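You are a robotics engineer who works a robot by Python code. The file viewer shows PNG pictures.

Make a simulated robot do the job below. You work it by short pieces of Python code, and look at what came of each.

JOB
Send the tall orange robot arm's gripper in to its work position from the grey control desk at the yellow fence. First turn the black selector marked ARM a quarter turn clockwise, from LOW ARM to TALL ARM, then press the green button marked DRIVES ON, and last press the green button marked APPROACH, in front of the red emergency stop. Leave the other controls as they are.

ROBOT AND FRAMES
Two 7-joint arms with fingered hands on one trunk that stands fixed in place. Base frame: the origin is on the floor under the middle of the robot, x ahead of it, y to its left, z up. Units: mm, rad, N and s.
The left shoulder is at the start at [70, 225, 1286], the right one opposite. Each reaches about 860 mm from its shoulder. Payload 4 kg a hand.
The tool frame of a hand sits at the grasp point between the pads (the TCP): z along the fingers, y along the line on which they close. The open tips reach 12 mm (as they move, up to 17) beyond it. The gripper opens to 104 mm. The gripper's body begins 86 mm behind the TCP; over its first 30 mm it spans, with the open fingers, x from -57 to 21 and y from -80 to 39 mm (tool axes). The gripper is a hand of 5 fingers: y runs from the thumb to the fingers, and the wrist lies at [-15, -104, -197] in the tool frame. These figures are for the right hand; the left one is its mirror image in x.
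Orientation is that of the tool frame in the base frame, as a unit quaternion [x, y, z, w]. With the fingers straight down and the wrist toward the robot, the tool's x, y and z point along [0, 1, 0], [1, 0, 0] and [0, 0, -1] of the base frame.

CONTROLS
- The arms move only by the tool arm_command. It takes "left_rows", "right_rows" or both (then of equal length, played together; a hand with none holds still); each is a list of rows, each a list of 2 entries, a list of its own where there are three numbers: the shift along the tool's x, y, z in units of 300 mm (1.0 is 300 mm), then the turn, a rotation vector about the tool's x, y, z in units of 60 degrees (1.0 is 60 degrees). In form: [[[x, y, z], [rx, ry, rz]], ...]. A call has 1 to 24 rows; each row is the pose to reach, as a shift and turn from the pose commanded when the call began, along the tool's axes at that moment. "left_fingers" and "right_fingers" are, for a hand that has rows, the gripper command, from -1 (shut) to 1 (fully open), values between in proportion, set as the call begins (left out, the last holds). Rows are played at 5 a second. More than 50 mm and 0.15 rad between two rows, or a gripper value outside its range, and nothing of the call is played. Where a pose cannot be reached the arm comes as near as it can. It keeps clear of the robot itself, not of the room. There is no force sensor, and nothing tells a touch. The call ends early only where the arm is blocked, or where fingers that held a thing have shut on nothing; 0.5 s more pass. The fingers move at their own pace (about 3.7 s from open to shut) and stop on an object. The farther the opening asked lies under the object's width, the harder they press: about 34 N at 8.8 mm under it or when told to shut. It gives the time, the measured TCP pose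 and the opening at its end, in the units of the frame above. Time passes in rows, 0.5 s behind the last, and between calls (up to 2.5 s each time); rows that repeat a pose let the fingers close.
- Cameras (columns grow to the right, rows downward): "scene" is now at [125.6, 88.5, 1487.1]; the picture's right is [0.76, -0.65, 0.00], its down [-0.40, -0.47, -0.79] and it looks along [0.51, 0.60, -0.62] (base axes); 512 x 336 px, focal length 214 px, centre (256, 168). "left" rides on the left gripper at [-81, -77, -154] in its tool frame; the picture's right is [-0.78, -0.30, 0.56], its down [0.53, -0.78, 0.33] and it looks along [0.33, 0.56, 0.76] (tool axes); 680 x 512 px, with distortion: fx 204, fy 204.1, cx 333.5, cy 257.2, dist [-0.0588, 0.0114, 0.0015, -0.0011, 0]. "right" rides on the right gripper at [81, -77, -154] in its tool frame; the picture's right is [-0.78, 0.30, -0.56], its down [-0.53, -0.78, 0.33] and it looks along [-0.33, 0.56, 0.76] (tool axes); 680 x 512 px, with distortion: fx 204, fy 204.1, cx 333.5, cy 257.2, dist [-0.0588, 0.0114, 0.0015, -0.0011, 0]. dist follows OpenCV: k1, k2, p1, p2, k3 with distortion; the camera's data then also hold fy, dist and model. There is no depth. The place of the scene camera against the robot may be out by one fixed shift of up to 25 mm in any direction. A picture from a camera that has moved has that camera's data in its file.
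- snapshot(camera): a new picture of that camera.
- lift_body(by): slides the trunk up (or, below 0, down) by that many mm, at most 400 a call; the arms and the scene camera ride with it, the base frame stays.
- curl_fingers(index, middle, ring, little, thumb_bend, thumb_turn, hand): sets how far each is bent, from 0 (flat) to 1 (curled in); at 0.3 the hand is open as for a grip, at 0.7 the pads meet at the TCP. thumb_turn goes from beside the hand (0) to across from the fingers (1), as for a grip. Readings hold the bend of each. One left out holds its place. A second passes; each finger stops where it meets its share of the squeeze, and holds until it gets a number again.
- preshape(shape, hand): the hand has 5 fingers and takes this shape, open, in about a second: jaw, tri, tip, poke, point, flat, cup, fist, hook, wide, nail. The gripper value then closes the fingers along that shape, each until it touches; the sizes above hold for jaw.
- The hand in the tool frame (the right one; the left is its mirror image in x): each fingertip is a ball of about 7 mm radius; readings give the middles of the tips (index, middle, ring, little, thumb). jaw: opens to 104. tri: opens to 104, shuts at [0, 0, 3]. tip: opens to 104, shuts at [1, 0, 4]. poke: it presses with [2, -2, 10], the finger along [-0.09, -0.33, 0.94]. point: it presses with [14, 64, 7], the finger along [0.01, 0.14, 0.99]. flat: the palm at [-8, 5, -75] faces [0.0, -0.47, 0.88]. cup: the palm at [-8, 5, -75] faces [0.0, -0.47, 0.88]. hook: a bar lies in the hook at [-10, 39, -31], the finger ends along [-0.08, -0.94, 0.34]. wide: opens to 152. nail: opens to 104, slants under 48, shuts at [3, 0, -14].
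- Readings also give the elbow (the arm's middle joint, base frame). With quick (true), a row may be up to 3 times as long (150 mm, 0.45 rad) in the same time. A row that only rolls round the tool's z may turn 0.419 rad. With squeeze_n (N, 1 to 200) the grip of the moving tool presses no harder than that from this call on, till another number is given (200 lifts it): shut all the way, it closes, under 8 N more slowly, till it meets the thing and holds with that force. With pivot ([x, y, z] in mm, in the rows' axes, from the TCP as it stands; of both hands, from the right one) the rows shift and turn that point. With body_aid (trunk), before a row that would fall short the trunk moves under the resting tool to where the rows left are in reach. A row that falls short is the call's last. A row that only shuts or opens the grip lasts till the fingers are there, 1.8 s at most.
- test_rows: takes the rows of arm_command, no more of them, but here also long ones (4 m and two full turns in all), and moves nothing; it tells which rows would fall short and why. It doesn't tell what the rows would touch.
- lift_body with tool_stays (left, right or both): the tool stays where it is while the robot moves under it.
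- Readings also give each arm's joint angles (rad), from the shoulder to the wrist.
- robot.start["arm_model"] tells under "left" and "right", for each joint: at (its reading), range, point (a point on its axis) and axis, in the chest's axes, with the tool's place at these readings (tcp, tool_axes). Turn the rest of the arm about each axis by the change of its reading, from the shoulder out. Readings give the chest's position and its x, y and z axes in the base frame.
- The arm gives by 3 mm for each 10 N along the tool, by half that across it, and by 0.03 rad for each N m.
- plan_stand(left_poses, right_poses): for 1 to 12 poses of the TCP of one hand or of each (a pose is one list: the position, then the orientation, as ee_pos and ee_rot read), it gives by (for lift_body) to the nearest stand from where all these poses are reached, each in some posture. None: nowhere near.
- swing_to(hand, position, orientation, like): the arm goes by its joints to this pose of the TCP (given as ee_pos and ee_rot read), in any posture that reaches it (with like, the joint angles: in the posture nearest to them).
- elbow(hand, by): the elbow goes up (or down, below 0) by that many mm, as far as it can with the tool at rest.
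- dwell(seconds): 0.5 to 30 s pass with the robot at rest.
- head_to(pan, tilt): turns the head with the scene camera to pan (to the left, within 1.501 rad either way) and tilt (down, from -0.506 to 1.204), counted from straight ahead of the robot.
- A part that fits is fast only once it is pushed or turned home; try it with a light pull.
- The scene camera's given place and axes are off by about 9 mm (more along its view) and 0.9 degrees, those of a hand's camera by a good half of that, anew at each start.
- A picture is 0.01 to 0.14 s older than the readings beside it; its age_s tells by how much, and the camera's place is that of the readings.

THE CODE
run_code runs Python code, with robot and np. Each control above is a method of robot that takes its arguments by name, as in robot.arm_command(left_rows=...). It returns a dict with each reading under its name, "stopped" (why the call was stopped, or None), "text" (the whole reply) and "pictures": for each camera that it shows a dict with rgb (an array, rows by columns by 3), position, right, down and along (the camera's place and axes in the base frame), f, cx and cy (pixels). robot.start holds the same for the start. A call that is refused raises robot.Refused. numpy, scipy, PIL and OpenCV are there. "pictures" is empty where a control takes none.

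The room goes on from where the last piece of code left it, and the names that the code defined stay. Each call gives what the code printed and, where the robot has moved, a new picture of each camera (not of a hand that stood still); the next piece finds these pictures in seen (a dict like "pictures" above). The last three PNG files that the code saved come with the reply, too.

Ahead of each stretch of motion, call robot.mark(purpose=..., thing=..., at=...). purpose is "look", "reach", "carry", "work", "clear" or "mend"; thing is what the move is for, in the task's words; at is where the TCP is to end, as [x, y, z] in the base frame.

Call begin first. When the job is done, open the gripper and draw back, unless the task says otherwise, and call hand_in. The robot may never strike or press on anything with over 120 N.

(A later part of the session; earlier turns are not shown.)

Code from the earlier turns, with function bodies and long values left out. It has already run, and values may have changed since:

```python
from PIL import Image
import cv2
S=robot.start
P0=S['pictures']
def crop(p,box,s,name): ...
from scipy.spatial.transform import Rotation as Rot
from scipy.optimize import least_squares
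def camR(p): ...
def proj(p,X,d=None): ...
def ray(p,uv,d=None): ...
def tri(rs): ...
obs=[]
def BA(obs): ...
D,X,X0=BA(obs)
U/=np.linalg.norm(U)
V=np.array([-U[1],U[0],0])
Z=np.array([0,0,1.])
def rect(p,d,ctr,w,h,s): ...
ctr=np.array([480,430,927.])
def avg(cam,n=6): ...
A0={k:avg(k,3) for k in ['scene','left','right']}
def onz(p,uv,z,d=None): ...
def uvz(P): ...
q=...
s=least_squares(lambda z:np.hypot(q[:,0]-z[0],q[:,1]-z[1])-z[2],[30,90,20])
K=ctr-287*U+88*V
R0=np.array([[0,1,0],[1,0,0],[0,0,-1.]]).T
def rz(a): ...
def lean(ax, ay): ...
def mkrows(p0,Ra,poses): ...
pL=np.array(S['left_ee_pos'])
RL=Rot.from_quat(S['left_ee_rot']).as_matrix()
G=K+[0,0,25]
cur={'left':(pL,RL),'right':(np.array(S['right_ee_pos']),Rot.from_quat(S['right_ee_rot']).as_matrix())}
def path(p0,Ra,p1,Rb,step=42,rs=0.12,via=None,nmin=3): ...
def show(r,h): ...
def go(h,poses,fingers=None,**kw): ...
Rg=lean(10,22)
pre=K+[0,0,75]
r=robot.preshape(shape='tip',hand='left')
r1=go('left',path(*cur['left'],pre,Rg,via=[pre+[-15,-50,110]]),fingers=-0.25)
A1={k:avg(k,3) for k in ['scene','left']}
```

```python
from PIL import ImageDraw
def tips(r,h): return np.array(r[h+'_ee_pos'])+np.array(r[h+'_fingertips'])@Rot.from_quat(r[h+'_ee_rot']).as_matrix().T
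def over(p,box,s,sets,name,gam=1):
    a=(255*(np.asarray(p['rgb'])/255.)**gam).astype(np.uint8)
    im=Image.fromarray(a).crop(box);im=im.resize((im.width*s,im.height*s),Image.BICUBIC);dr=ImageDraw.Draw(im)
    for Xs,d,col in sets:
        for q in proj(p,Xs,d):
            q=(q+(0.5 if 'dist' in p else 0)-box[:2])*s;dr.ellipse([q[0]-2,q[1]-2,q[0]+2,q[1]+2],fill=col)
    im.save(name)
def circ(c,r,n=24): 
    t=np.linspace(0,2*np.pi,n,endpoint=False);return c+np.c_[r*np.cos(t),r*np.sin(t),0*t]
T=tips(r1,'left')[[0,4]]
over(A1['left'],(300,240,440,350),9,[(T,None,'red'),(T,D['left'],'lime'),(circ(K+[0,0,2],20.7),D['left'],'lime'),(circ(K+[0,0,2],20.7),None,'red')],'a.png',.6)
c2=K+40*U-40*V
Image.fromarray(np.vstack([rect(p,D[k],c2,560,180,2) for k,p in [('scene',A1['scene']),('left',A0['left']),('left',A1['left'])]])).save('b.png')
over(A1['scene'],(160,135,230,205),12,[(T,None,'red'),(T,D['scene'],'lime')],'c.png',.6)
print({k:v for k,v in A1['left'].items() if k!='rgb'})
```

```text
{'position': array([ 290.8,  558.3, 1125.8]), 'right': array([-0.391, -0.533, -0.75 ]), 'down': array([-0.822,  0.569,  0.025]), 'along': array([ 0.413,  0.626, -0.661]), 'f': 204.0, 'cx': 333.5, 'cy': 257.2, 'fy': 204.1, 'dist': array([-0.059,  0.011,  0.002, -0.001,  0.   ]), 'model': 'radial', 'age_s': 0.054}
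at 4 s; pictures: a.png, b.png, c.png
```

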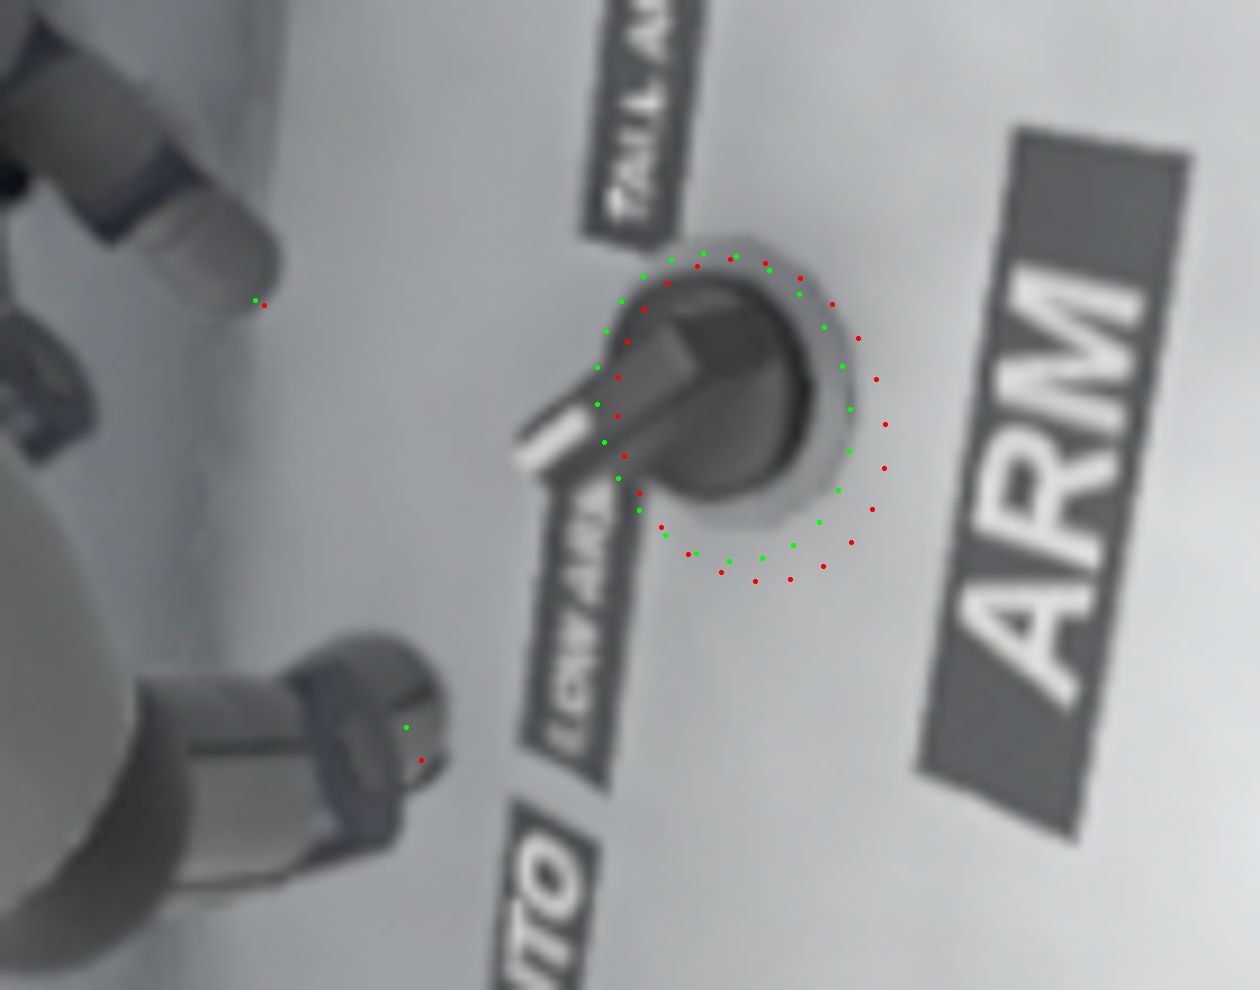

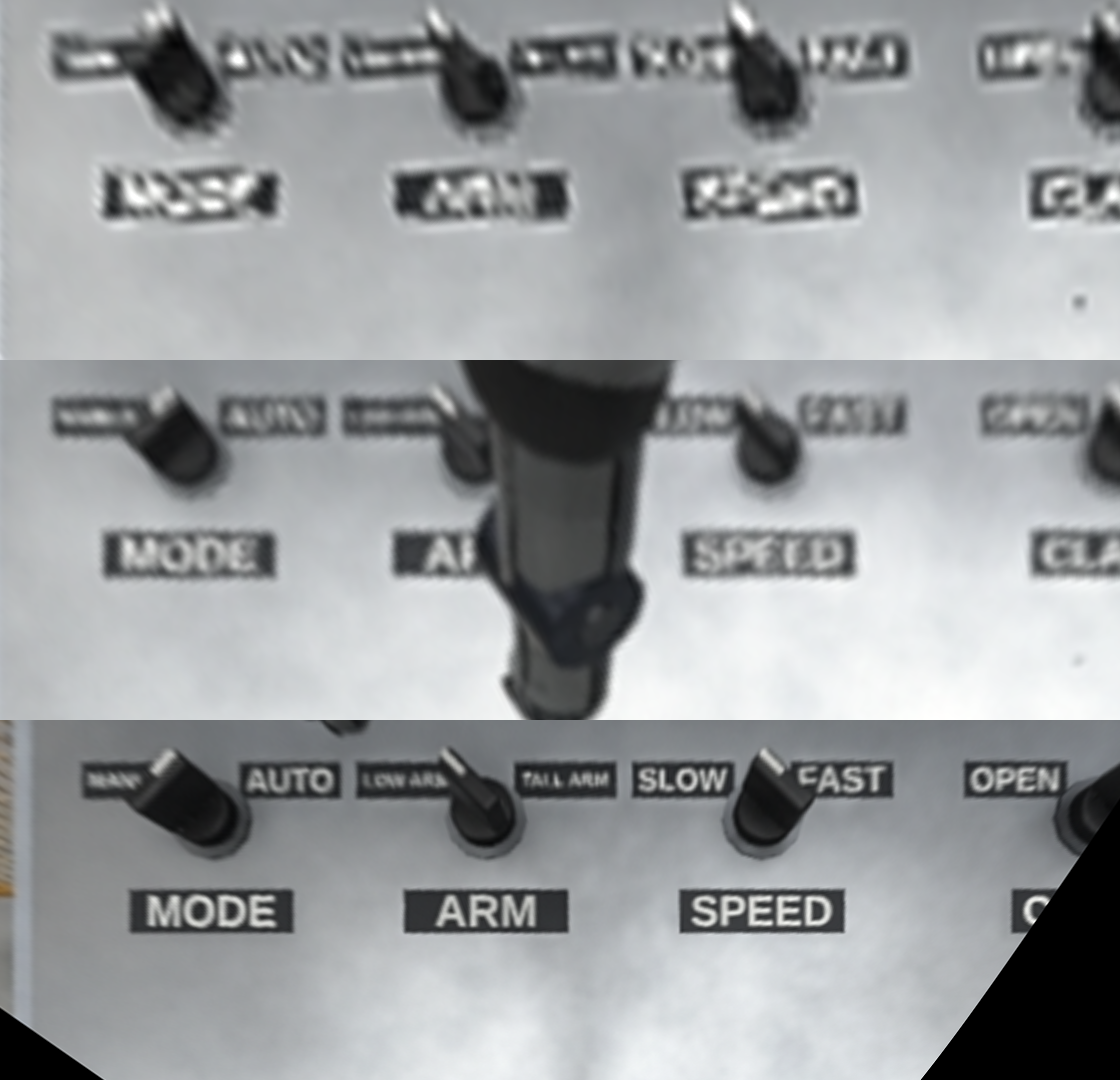

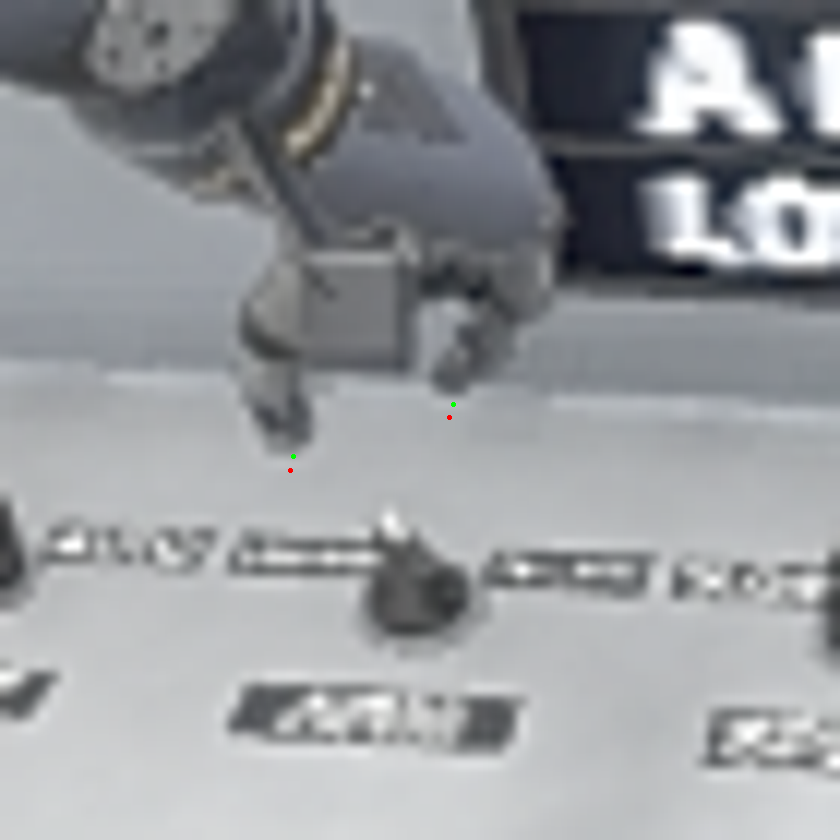

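```python
def W(px,py,z=927): return ctr*[1,1,0]+(px-600)*U+(240-py)*V+[0,0,z]
LB={'MODE':(168,199,86,22),'ARM':(313,199,86,22),'SPEED':(458,199,86,22),'CLAMP':(632,199,86,22),'COVER':(777,199,86,22),'AUTO':(209,130,52,18),'OPEN':(590,130,52,18),'CLOSED':(680,130,40,18),'DOWN':(732,130,44,18),
'DRV':(361,402,86,22),'RESET':(458,402,86,22),'A1':(584,408,34,22),'A2':(642,408,34,22),'A3':(700,408,34,22),'A4':(758,408,34,22),'A5':(816,408,34,22),'A6':(874,408,34,22),'APP':(1000,296,86,22),'PARK':(1097,296,86,22),'INDEX':(1048,411,86,22),'ES':(1039,174,145,20)}
vis={'scene':[k for k in LB if k not in('DRV','PARK','INDEX')],'left0':[k for k in LB if k!='ARM'],'right':['CLAMP','COVER','CLOSED','DOWN','A1','A2','A3','A4','A5','A6','APP','PARK','INDEX','ES'],'left1':['MODE','ARM','SPEED','AUTO','OPEN']}
views={'scene':('scene',A1['scene'],927),'left0':('left',A0['left'],927),'right':('right',A0['right'],927),'left1':('left',A1['left'],916)}
from scipy.ndimage import gaussian_filter as gf
def patch(v,c,w,h):
    cam,p,z=views[v];a=rect(p,D[cam],c,w,h,2).mean(2).astype(np.float32);return gf(a,5 if v=='left1' else 3.5)
ob=[]
for k,(px,py,w,h) in LB.items():
    ref='left0' if k in vis['left0'] else 'scene'
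    t=patch(ref,W(px,py),w+10,h+16)
    for v in views:
        if k not in vis[v]:continue
        cam,p,z=views[v];c=W(px,py,z)+(7*V if v=='left1' else 0)
        m=cv2.matchTemplate(patch(v,c,w+34,h+40),t,cv2.TM_CCOEFF_NORMED);j,i=np.unravel_index(m.argmax(),m.shape)
        sub=lambda a,b,c:0.5*(a-c)/(a-2*b+c)
        dx=(i+sub(*m[j,i-1:i+2])-24)/2;dy=(j+sub(*m[j-1:j+2,i])-24)/2
        if v=='left1':print(k,dx,dy,m.max())
        ob.append(('l'+k,v,proj(p,c+dx*U-dy*V,D[cam])[0]))
for o in obs:
    if o[0][0]!='l':ob.append((o[0],{'left':'left0'}.get(o[1],o[1]),o[3]))
def BA2(ob,sf=1e-5):
    names=sorted({o[0] for o in ob});cams=['scene','left','right'];vs=list(views)
    X0=np.array([tri([ray(views[o[1]][1],o[2],D[views[o[1]][0]]) for o in ob if o[0]==n])[0] for n in names])
    sg=np.array([[10,10,12,.01,.01,.01],[3,3,4,.006,.006,.006],[3,3,4,.006,.006,.006]]);sv=np.array([.5,.5,.5,.002,.002,.002])
    il=[i for i,n in enumerate(names) if n[0]=='l'];ib=[i for i,n in enumerate(names) if n[0]=='A' or n in('PARK','DRV','RST','IDX')]
    ix={v:[names.index(o[0]) for o in ob if o[1]==v] for v in vs};uv={v:np.array([o[2] for o in ob if o[1]==v]) for v in vs}
    n0=23+6*len(vs)
    def res(z):
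        Dd=z[:18].reshape(3,6);E=z[23:n0].reshape(-1,6);Xx=z[n0:].reshape(-1,3);r=[]
        for j,v in enumerate(vs):
            ci=cams.index(views[v][0]);p=dict(views[v][1]);p['fy']=p.get('fy',p['f'])*(1+z[20+ci]);p['f']=p['f']*(1+z[20+ci])
            r.append(((proj(p,Xx[ix[v]],Dd[ci]+E[j])-uv[v])/.3).ravel())
        return np.r_[np.concatenate(r),(Dd/sg).ravel(),(E/sv).ravel(),(Xx[il,2]-z[18])/.2,(Xx[ib,2]-z[19])/.4,z[20:23]/sf]
    s=least_squares(res,np.r_[np.zeros(18),927,936,np.zeros(n0-20),X0.ravel()],x_scale='jac',loss='soft_l1',f_scale=3)
    sd=np.sqrt(np.diag(np.linalg.inv(s.jac.T@s.jac)))
    print('cost',s.cost,'rms',np.sqrt(np.mean(s.fun[:2*len(ob)]**2))*.3,'z',s.x[18:20],sd[18:20],'f',s.x[20:23],sd[20:23])
    Dd=dict(zip(cams,s.x[:18].reshape(3,6)));E=dict(zip(vs,s.x[23:n0].reshape(-1,6)));Xx=dict(zip(names,s.x[n0:].reshape(-1,3)))
    print(Dd);print(E);print({k:Xx[k] for k in('lARM','DRV','APP')},sd[n0:].reshape(-1,3)[names.index('lARM')])
    return Dd,E,Xx,dict(zip(cams,s.x[20:23]))
B1=BA2(ob);B2=BA2(ob,.02)
```

```text
MODE 0.4288714900612831 0.3180702179670334 0.94087327
ARM -0.5005934910150245 0.09396851807832718 0.92215073
SPEED 0.7977626919746399 0.45097991824150085 0.9751958
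AUTO 0.8876789212226868 0.15762850642204285 0.9403625
OPEN 0.3088911920785904 0.739046573638916 0.87255335
cost 55.38397888276781 rms 0.1963778420557877 z [906.215 917.299] [3.245 3.27 ] f [ 0. -0.  0.] [0. 0. 0.]
{'scene': array([-7.004,  3.882,  0.583, -0.003,  0.009, -0.007]), 'left': array([ 0.499,  2.938, -4.949,  0.   ,  0.002,  0.009]), 'right': array([-1.689, -2.402, 11.809, -0.   ,  0.005,  0.   ])}
{'scene': array([-0.017,  0.01 ,  0.001, -0.   ,  0.   , -0.   ]), 'left0': array([ 0.13 , -0.136, -0.005,  0.001,  0.001,  0.001]), 'right': array([-0.046, -0.065,  0.132, -0.   ,  0.001,  0.   ]), 'left1': array([-0.116,  0.215, -0.066, -0.001, -0.   ,  0.   ])}
{'lARM': array([310.046, 675.902, 906.217]), 'DRV': array([228.623, 522.791, 917.302]), 'APP': array([771.378, 135.987, 917.262])} [2.732 2.238 3.251]
cost 53.903089605005725 rms 0.1954648296408904 z [905.204 916.514] [3.431 3.423] f [ 0.001 -0.003  0.009] [0.007 0.006 0.006]
{'scene': array([-6.712,  2.787, -0.557, -0.004,  0.01 , -0.008]), 'left': array([ 0.374,  2.184, -3.351,  0.   ,  0.002,  0.009]), 'right': array([-1.913, -1.572,  9.68 ,  0.003,  0.007,  0.002])}
{'scene': array([-0.016,  0.007, -0.001, -0.   ,  0.   , -0.   ]), 'left0': array([ 0.126, -0.166,  0.008,  0.001,  0.001,  0.001]), 'right': array([-0.052, -0.043,  0.118,  0.   ,  0.001,  0.   ]), 'left1': array([-0.115,  0.226, -0.058, -0.001, -0.001,  0.   ])}
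{'lARM': array([311.214, 676.38 , 905.206]), 'DRV': array([229.623, 522.843, 916.518]), 'APP': array([774.104, 134.916, 916.474])} [2.745 2.596 3.437]
at 4 s; pictures: none, as the robot has not moved
```

```python
Dn=B1[0]
def tile(p,Xc,d,half,s,r=7):
    q=proj(p,Xc,d)[0];box=(int(q[0])-half,int(q[1])-half,int(q[0])+half,int(q[1])+half)
    v=Xc-p['position'];v/=np.linalg.norm(v);a=np.cross(v,Z);a/=np.linalg.norm(a);b=np.cross(v,a);t=np.linspace(0,6.28,16)[:,None]
    over(p,box,s,[(np.r_[[Xc],Xc+r*(np.cos(t)*a+np.sin(t)*b)],d,'lime'),([Xc],None,'red')],'/tmp/t.png',.6);return np.array(Image.open('/tmp/t.png'))
rows=[]
for i in (0,4):
    rows.append(np.hstack([tile(A0['left'],tips(S,'left')[i],Dn['left'],24,8),tile(A1['left'],tips(r1,'left')[i],Dn['left'],24,8),tile(A0['right'],tips(S,'right')[i],Dn['right'],24,8)]))
Image.fromarray(np.vstack(rows)).save('a.png')
rows=[]
for i in (0,4):
    rows.append(np.hstack([tile(A0['scene'],tips(S,'left')[i],Dn['scene'],16,12),tile(A1['scene'],tips(r1,'left')[i],Dn['scene'],16,12),tile(A0['scene'],tips(S,'right')[i],Dn['scene'],16,12)]))
Image.fromarray(np.vstack(rows)).save('b.png')
```

```text
at 4 s; pictures: a.png, t.png, b.png
```

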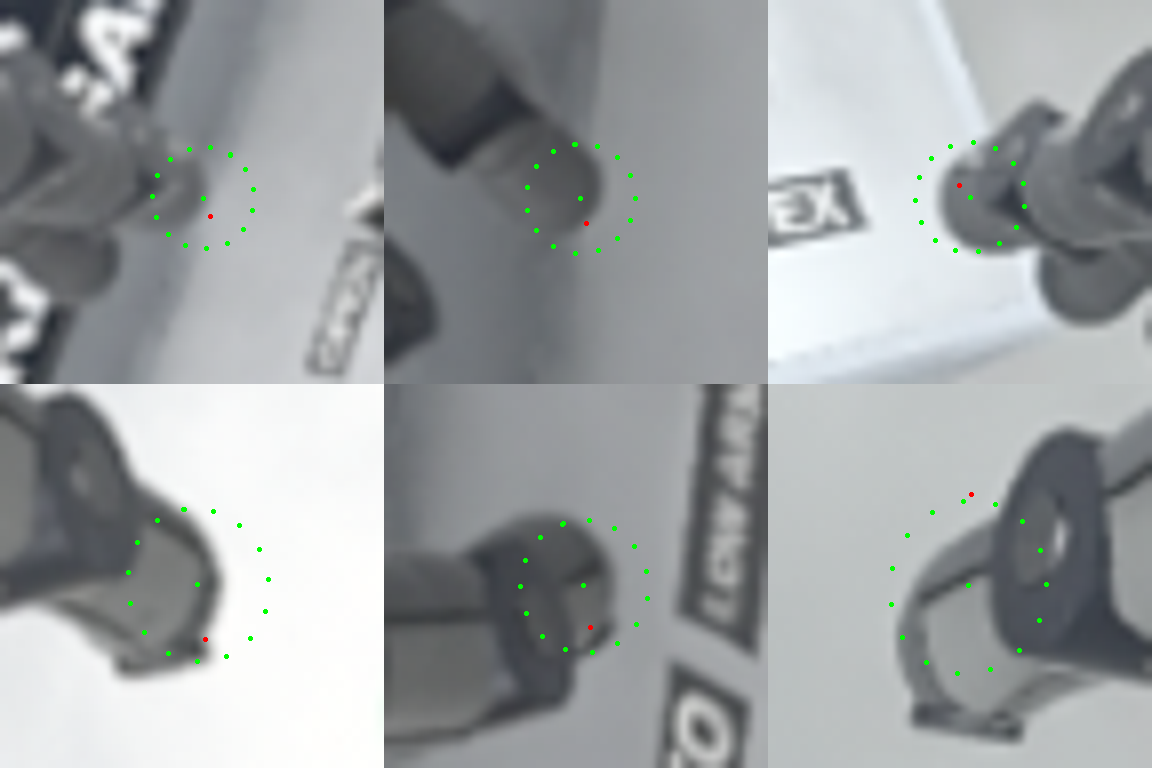

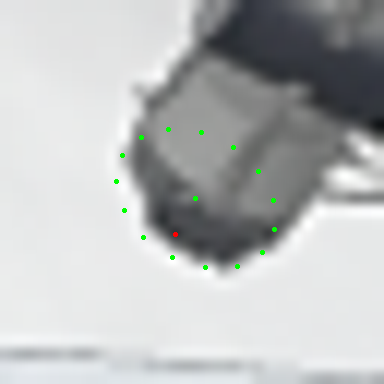

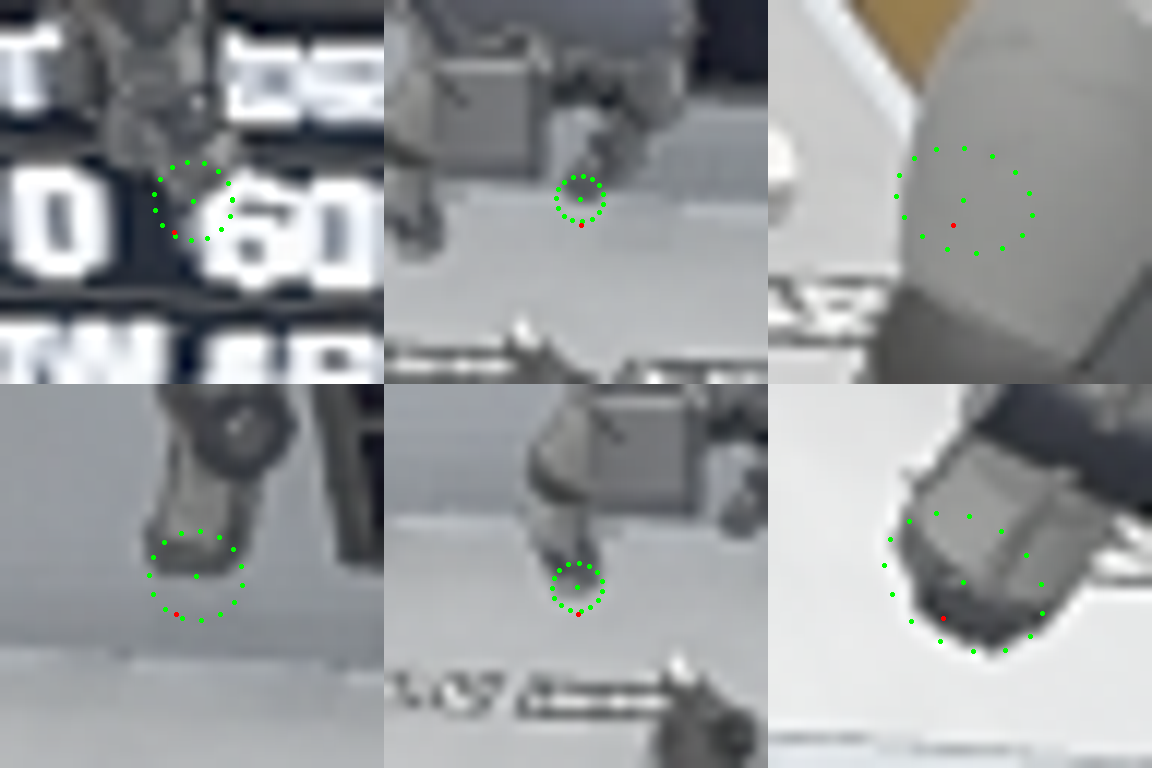

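```python
TO=[]
for v,r,h,i,o in [('left0',S,'left',0,(-38/8,-10/8)),('left1',r1,'left',0,(-25/8,-1)),('right',S,'right',0,(18/8,6/8)),('left0',S,'left',4,(-42/8,-.5)),('left1',r1,'left',4,(-31/8,-5/8)),('right',S,'right',4,(2/8,35/8)),
   ('scene',S,'left',0,(-10/12,-28/12)),('scene',r1,'left',0,(3/12,-16/12)),('scene',S,'left',4,(-3/12,-39/12)),('scene',r1,'left',4,(-2/12,-17/12)),('scene',S,'right',4,(17/12,-7/12))]:
    Xt=tips(r,h)[i];TO.append((v,Xt,Rot.from_quat(r[h+'_ee_rot']).as_matrix()@np.diag([-1 if h=='left' else 1,1,1]),i//4,proj(views[v][1],Xt,Dn[views[v][0]])[0]+o))
def BA3(ob,so=2.0):
    names=sorted({o[0] for o in ob});cams=['scene','left','right'];vs=list(views)
    X0=np.array([tri([ray(views[o[1]][1],o[2],Dn[views[o[1]][0]]) for o in ob if o[0]==n])[0] for n in names])
    sg=np.array([[10,10,12,.01,.01,.01],[3,3,5,.006,.006,.006],[3,3,5,.006,.006,.006]]);sv=np.array([.7,.7,.7,.003,.003,.003])
    il=[i for i,n in enumerate(names) if n[0]=='l'];ib=[i for i,n in enumerate(names) if n[0]=='A' or n in('PARK','DRV','RST','IDX')]
    ix={v:[names.index(o[0]) for o in ob if o[1]==v] for v in vs};uv={v:np.array([o[2] for o in ob if o[1]==v]) for v in vs}
    n0=26+6*len(vs)
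    def res(z):
        Dd=z[:18].reshape(3,6);E=z[26:n0].reshape(-1,6);Xx=z[n0:].reshape(-1,3);r=[];O=z[20:26].reshape(2,3)
        dd={v:Dd[cams.index(views[v][0])]+E[j] for j,v in enumerate(vs)}
        for v in vs:r.append(((proj(views[v][1],Xx[ix[v]],dd[v])-uv[v])/.3).ravel())
        for v,Xt,R,i,q in TO:r.append((proj(views[v][1],Xt+R@O[i],dd[v])[0]-q)/(.7 if v=='scene' else 1.2))
        return np.r_[np.concatenate(r),(Dd/sg).ravel(),(E/sv).ravel(),(Xx[il,2]-z[18])/.2,(Xx[ib,2]-z[19])/.4,z[20:26]/so]
    s=least_squares(res,np.r_[np.zeros(18),907,917,np.zeros(n0-20),X0.ravel()],x_scale='jac',loss='soft_l1',f_scale=3)
    sd=np.sqrt(np.diag(np.linalg.inv(s.jac.T@s.jac)))
    print('cost',s.cost,'rms',np.sqrt(np.mean(s.fun[:2*len(ob)]**2))*.3,'z',s.x[18:20],sd[18:20],'off',s.x[20:26]);print('tipres',s.fun[2*len(ob):2*len(ob)+2*len(TO)])
    Dd=dict(zip(cams,s.x[:18].reshape(3,6)));E=dict(zip(vs,s.x[26:n0].reshape(-1,6)));Xx=dict(zip(names,s.x[n0:].reshape(-1,3)))
    print(Dd);print({k:Xx[k] for k in('lARM','DRV','APP')},sd[n0:].reshape(-1,3)[names.index('lARM')])
    return Dd,{v:Dd[views[v][0]]+E[v] for v in vs},Xx,s.x[18]
def knob():
    q=np.array([onz(A1['left'],np.array([300+a/9,240+b/9])-.5,zd+2,DV['left1']) for a,b in [(735,235),(790,255),(835,315),(856,400),(838,470),(795,517),(745,531),(695,520)]])
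    s=least_squares(lambda z:np.hypot(q[:,0]-z[0],q[:,1]-z[1])-z[2],[340,700,20]);print('ring',s.x)
    for hh in (26,28,30,32):
        q=np.array([onz(A1['left'],np.array([300+a/9,240+b/9])-.5,zd+hh,DV['left1']) for a,b in [(513,440),(540,487),(699,368),(668,318)]])
        print(hh,q.mean(0),np.linalg.norm(q[0]-q[3]),np.linalg.norm(q[2]-q[3]),np.degrees(np.arctan2(*(q[0]+q[1]-q[2]-q[3])[1::-1])))
    return np.r_[s.x[:2],zd]
for so in (.3,2.):
    D3,DV,X3,zd=BA3(ob,so);K=knob()
```

```text
cost 60.16464521318311 rms 0.1971775178067589 z [901.34  912.473] [1.54  1.595] off [-0.101 -0.04  -0.048 -0.07   0.059 -0.013]
tipres [ 1.085  0.171 -0.428 -0.337 -0.155 -0.326  0.382  0.988 -0.343 -0.219
  0.645 -0.2    0.952  0.415 -0.312  0.176 -0.505  1.137  0.218  0.156
 -0.544 -0.732]
{'scene': array([-5.079,  8.233,  3.166, -0.002,  0.005, -0.01 ]), 'left': array([ 4.584,  3.628, -2.238, -0.002, -0.001,  0.005]), 'right': array([-2.72 , -2.156, 16.257,  0.003,  0.002, -0.003])}
{'lARM': array([308.948, 676.189, 901.339]), 'DRV': array([228.18 , 522.001, 912.477]), 'APP': array([773.73 , 137.881, 912.442])} [0.865 1.373 1.553]
ring [343.659 710.1    21.783]
26 [344.683 713.29  927.34 ] 34.39309606358395 7.979030387019417 89.93784790885923
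28 [344.076 711.697 929.34 ] 34.043500185008675 7.897925849842221 89.93784790885918
30 [343.468 710.103 931.34 ] 33.69390430643351 7.816821312665004 89.93784790885917
32 [342.861 708.509 933.34 ] 33.34430842785824 7.735716775487751 89.93784790885917
cost 58.741742124686134 rms 0.19737641410236745 z [902.209 913.257] [1.984 2.021] off [-0.901  0.113 -1.37  -1.008  0.58  -0.502]
tipres [ 0.82   0.512 -0.637 -0.207 -0.051 -0.055  0.187  0.87  -0.355 -0.244
  0.701 -0.471  0.544  0.189 -0.344  0.087 -0.426  1.16   0.266  0.172
 -0.329 -0.406]
{'scene': array([-5.018,  7.508,  1.789, -0.001,  0.005, -0.01 ]), 'left': array([ 3.434,  3.275, -2.982, -0.002, -0.   ,  0.005]), 'right': array([-1.541, -2.631, 15.414,  0.002,  0.002, -0.003])}
{'lARM': array([309.409, 676.521, 902.209]), 'DRV': array([228.456, 522.312, 913.259]), 'APP': array([774.705, 137.32 , 913.229])} [1.544 1.455 1.994]
ring [344.19  710.473  21.821]
26 [345.233 713.697 928.209] 34.45914056359199 7.9931033561114795 89.92327324970992
28 [344.626 712.103 930.209] 34.1095267819508 7.912007337880279 89.92327324971
30 [344.019 710.509 932.209] 33.75991300030961 7.830911319648973 89.92327324971004
32 [343.412 708.915 934.209] 33.41029921866841 7.749815301417659 89.92327324971
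at 4 s; pictures: none, as the robot has not moved
```

```python
K=np.array([344,710.3,902.]);pin=np.array([-0.3,0,3.5])
robot.mark(purpose='reach',thing='black selector marked ARM',at=list(map(float,K+[0,0,22]-Rg@pin)))
r2=go('left',path(*cur['left'],K+[0,0,33]-Rg@pin,Rg,step=22),fingers=-0.45)
A2={k:avg(k,3) for k in ['scene','left']}
def bar(K,ang,h=30):
    return K+(rz(ang)@np.array([[17,4,h],[17,-4,h],[-17,-4,h],[-17,4,h],[0,0,h]]).T).T
T=tips(r2,'left')[[0,4]]
over(A2['left'],(290,240,400,350),10,[(T,D3['left'],'red'),(circ(K+[0,0,2],21.8),D3['left'],'lime'),(bar(K,90),D3['left'],'cyan')],'a.png',.6)
over(A2['scene'],(160,140,230,210),12,[(T,D3['scene'],'red'),(bar(K,90),D3['scene'],'cyan')],'b.png',.6)
```

```text
t 5.1 stopped None
  ee_pos [344.0, 709.6, 937.6]
  ee_rot [0.679, 0.704, 0.07, -0.197]
  gripper_width 26.6
  bend [0.59, 0.93, 0.95, 0.96, 0.59, 1.0]
  fingertips [[0.0, 20.6, 4.5], [8.7, -4.1, -46.6], [25.0, -7.3, -54.6], [36.5, -8.2, -62.7], [-0.3, -23.3, 3.2]]
  joint angles [1.038, 1.768, -1.63, 1.532, 1.272, -0.471, -0.033]
  elbow [31.8, 552.5, 1308.7]
  chest [0.7, 0.5, 1285.0]
  err [-0.608  0.313 -0.708] [-0.143  0.45   0.222]
at 5 s; pictures: scene, left, a.png, b.png
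```

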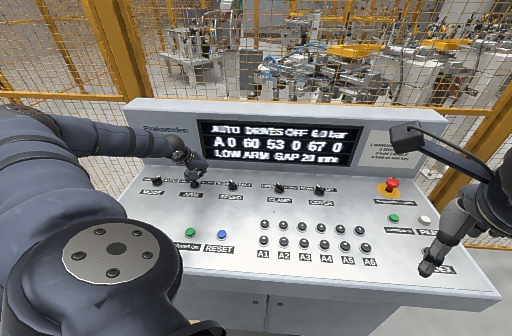

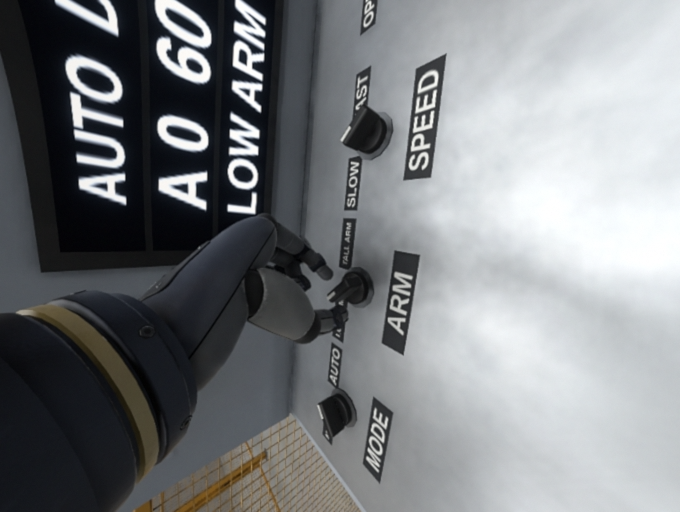

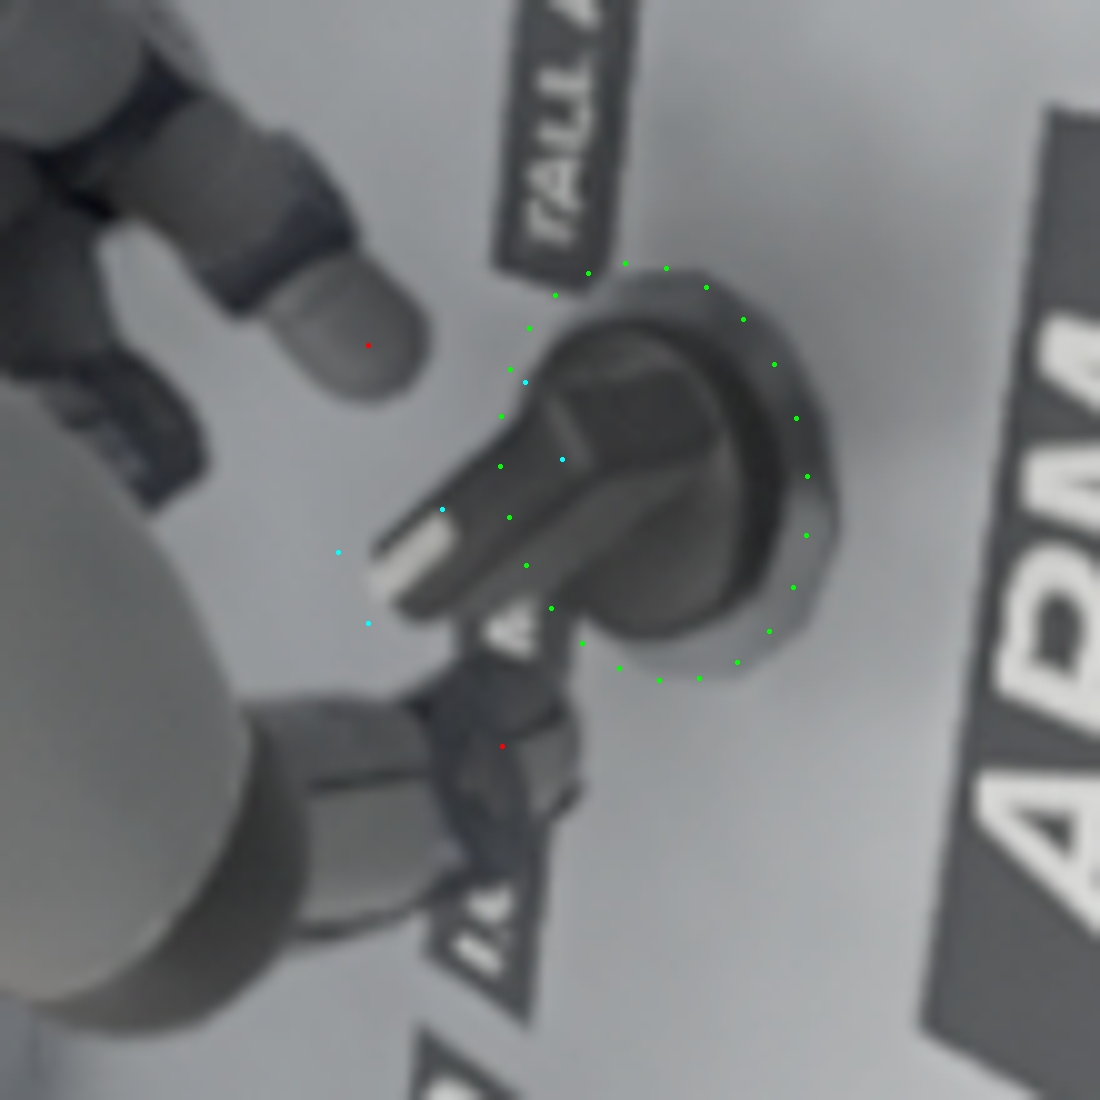

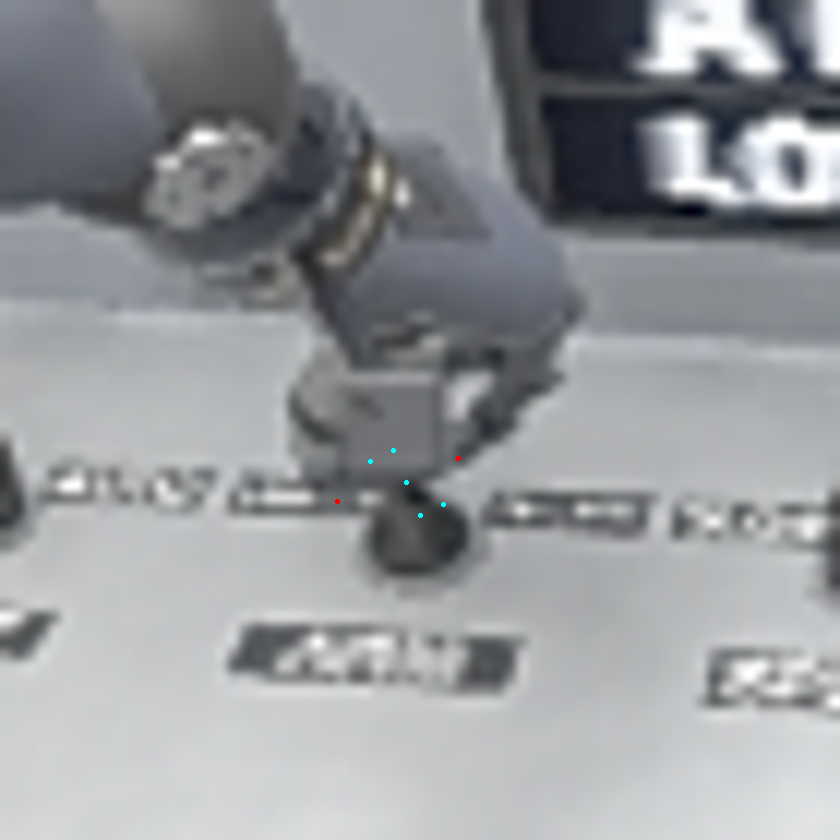

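```python
views['left2']=('left',A2['left'],902)
def match(pa,da,pb,db,c,w,h,sig=1.5):
    t=gf(rect(pa,da,c,w+8,h+10,2).mean(2).astype(np.float32),sig);b=gf(rect(pb,db,c,w+32,h+34,2).mean(2).astype(np.float32),sig)
    m=cv2.matchTemplate(b,t,cv2.TM_CCOEFF_NORMED);j,i=np.unravel_index(m.argmax(),m.shape)
    dx=(i+sub(*m[j,i-1:i+2])-24)/2;dy=(j+sub(*m[j-1:j+2,i])-24)/2;print(dx,dy,m.max())
    return proj(pb,c+dx*U-dy*V,db)[0]
for o in list(ob):
    if o[1]=='left1' and o[0]!='lOPEN':
        c=onz(A1['left'],o[2],zd,DV['left1']);ob.append((o[0],'left2',match(A1['left'],DV['left1'],A2['left'],D3['left'],c,*LB[o[0][1:]][2:])))
for i,q in [(0,(368,345)),(4,(500,742))]:
    TO.append(('left2',tips(r2,'left')[i],Rot.from_quat(r2['left_ee_rot']).as_matrix()@np.diag([-1,1,1]),i//4,np.array([290+q[0]/10,240+q[1]/10])-.5))
D3,DV,X3,zd=BA3(ob,1.5);Kn=knob()
q=np.array([onz(A2['left'],np.array([290+a/10,240+b/10])-.5,zd+2,DV['left2']) for a,b in [(640,270),(705,272),(775,325),(820,405),(840,525),(810,620),(740,675),(680,683)]])
print(least_squares(lambda z:np.hypot(q[:,0]-z[0],q[:,1]-z[1])-z[2],[340,700,20]).x)
rr=robot.snapshot(camera='left');print(rr['text']);print(A2['left']['position'],r2['pictures']['left']['position'] if r2['pictures'] else None)
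```

```text
3.004095652140677 3.187564194202423 0.97364056
0.9419562146067619 3.120670221745968 0.9648519
-0.5335051864385605 3.1813764721155167 0.9787322
2.517410421743989 4.341414347290993 0.9680453
cost 62.168145472578594 rms 0.19459968193006835 z [901.032 912.104] [1.662 1.722] off [-0.827 -0.111 -0.751 -0.984  0.459 -0.19 ]
tipres [ 1.     0.396 -1.076 -0.232 -0.12  -0.064  0.35   0.825 -0.921 -0.337
  0.673 -0.395  0.554  0.173 -0.329 -0.186 -0.409  1.016  0.333 -0.188
 -0.376 -0.493  0.41  -0.006  0.643  0.169]
{'scene': array([-4.921,  7.259,  2.028, -0.003,  0.005, -0.01 ]), 'left': array([ 2.974,  3.511, -2.349, -0.003,  0.001,  0.005]), 'right': array([-1.814, -2.507, 15.981,  0.001,  0.002, -0.003])}
{'lARM': array([308.603, 676.4  , 901.032]), 'DRV': array([227.798, 522.302, 912.107]), 'APP': array([774.157, 137.125, 912.071])} [1.215 1.203 1.674]
ring [343.476 710.314  21.831]
26 [344.565 713.57  927.032] 34.37784001616102 7.989170343257201 89.98610516827843
28 [343.966 711.989 929.032] 34.030441877108146 7.908437437742481 89.9861051682784
30 [343.368 710.407 931.032] 33.68304373805539 7.82770453222781 89.98610516827833
32 [342.769 708.826 933.032] 33.33564559900252 7.746971626713091 89.98610516827841
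[342.852 709.884  21.688]
taken
[ 295.7  572.4 1060.8] None
at 5 s; pictures: none, as the robot has not moved
```

```python
K=np.array([343.2,709.3,901.]);pin=np.array([-0.3,-0.6,3.8]);G=K+[0,0,21]
r=go('left',path(*cur['left'],G-Rg@pin,Rg,nmin=2))
r3=go('left',[cur['left']],fingers=-1,squeeze_n=28)
A3=avg('left',2);T=tips(r3,'left')[[0,4]];print(T)
over(A3,(290,240,400,350),8,[(T,D3['left'],'red'),(circ(K+[0,0,2],21.8),D3['left'],'lime'),(bar(K,90),D3['left'],'cyan')],'a.png',.6)
turn=[(G-rz(-a)@Rg@pin,rz(-a)@Rg) for a in [3,8,15,22,29,36,43,50,57,64,71,78,84,89,92,100]]
print(robot.test_rows(left_rows=mkrows(*cur['left'],turn))['text'])
print('wall',[(X3[k]-K)@V for k in('scrBR','scrTR')])
```

```text
t 6.0 stopped None
  ee_pos [345.3, 708.6, 926.1]
  ee_rot [0.679, 0.704, 0.07, -0.197]
  gripper_width 28.3
  bend [0.58, 0.93, 0.95, 0.96, 0.59, 1.0]
  fingertips [[0.0, 20.6, 4.5], [8.7, -4.1, -46.6], [25.0, -7.3, -54.6], [36.5, -8.2, -62.7], [-0.3, -23.3, 3.2]]
  joint angles [1.025, 1.747, -1.651, 1.517, 1.246, -0.442, 0.002]
  elbow [34.9, 554.3, 1301.0]
  chest [0.8, 0.5, 1285.0]
  err [0.849 0.385 0.614] [-0.143  0.45   0.222]
t 8.3 stopped None
  ee_pos [343.6, 708.7, 924.7]
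  ee_rot [0.68, 0.703, 0.072, -0.196]
  gripper_width 3.9
  bend [0.68, 1.0, 1.0, 1.0, 0.67, 1.0]
  fingertips [[-1.0, 7.9, 4.0], [9.4, -2.5, -58.0], [24.8, -6.6, -64.4], [37.3, -5.3, -69.9], [0.0, -11.1, 2.8]]
  joint angles [1.025, 1.749, -1.653, 1.522, 1.236, -0.435, 0.012]
  elbow [36.3, 553.9, 1303.5]
  chest [0.2, 1.3, 1285.5]
  err [-0.851  0.485 -0.786] [-0.073  0.245  0.011]
[[350.662 709.757 919.369]
 [332.179 709.008 923.979]]
every row is in reach
left fingertips at the last pose, as now bent (base frame): [[342.0, 702.0, 920.0], [328.0, 704.0, 982.0], [340.0, 704.0, 995.0], [349.0, 702.0, 1004.0], [345.0, 720.0, 925.0]]
wall [np.float64(121.57134388303456), np.float64(111.96314782839906)]
at 8 s; pictures: scene, left, a.png
```

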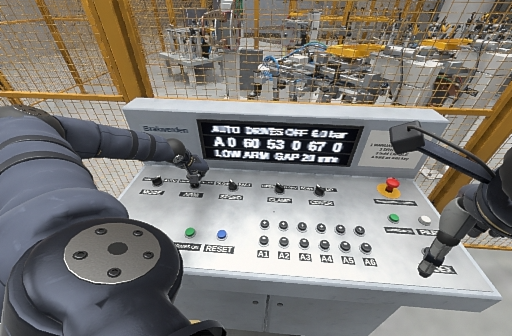

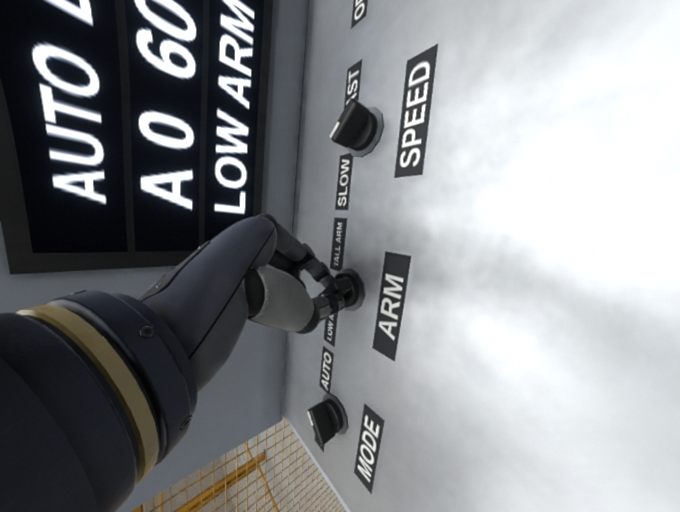

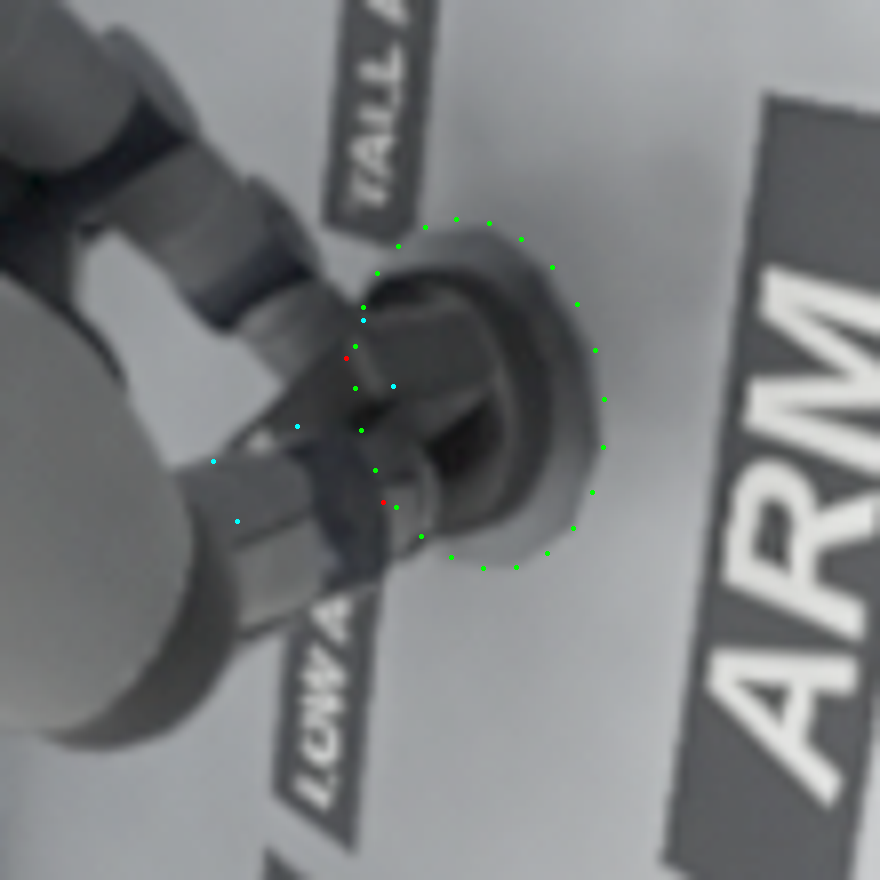

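```python
Gp=np.array([342.6,709.3,922.]);p0=cur['left'][0].copy()
tp=lambda a:(Gp+rz(-a)@(p0-Gp),rz(-a)@Rg)
turn=[tp(a) for a in [3,8,15,22,29,36,43,50,57,64,71,78,84,89,92]]
robot.mark(purpose='work',thing='black selector marked ARM',at=list(map(float,turn[-1][0])))
r4=go('left',turn)
A4=avg('left',2);T=tips(r4,'left')[[0,4]];print(T)
over(A4,(290,240,400,350),8,[(T,D3['left'],'red'),(circ(K+[0,0,2],21.8),D3['left'],'lime'),(bar(K,0),D3['left'],'cyan')],'a.png',.6)
crop(avg('scene',2),(120,100,380,220),5,'b.png')
```

```text
t 11.8 stopped None
  ee_pos [341.1, 709.5, 926.3]
  ee_rot [0.978, 0.001, 0.193, -0.08]
  gripper_width 3.3
  bend [0.68, 1.0, 1.0, 1.0, 0.67, 1.0]
  fingertips [[-1.0, 7.9, 4.0], [7.6, -1.1, -58.6], [25.7, -3.6, -66.0], [37.3, -5.1, -71.6], [-0.9, -10.8, 2.9]]
  joint angles [1.321, 1.471, -2.072, 0.723, 2.759, -1.33, -2.813]
  elbow [116.9, 552.0, 1263.1]
  chest [0.1, 1.6, 1285.5]
  err [-0.351  2.012  0.814] [-0.281 -0.177  0.099]
[[341.943 702.357 921.039]
 [341.007 720.643 924.999]]
at 12 s; pictures: scene, left, a.png, b.png
```

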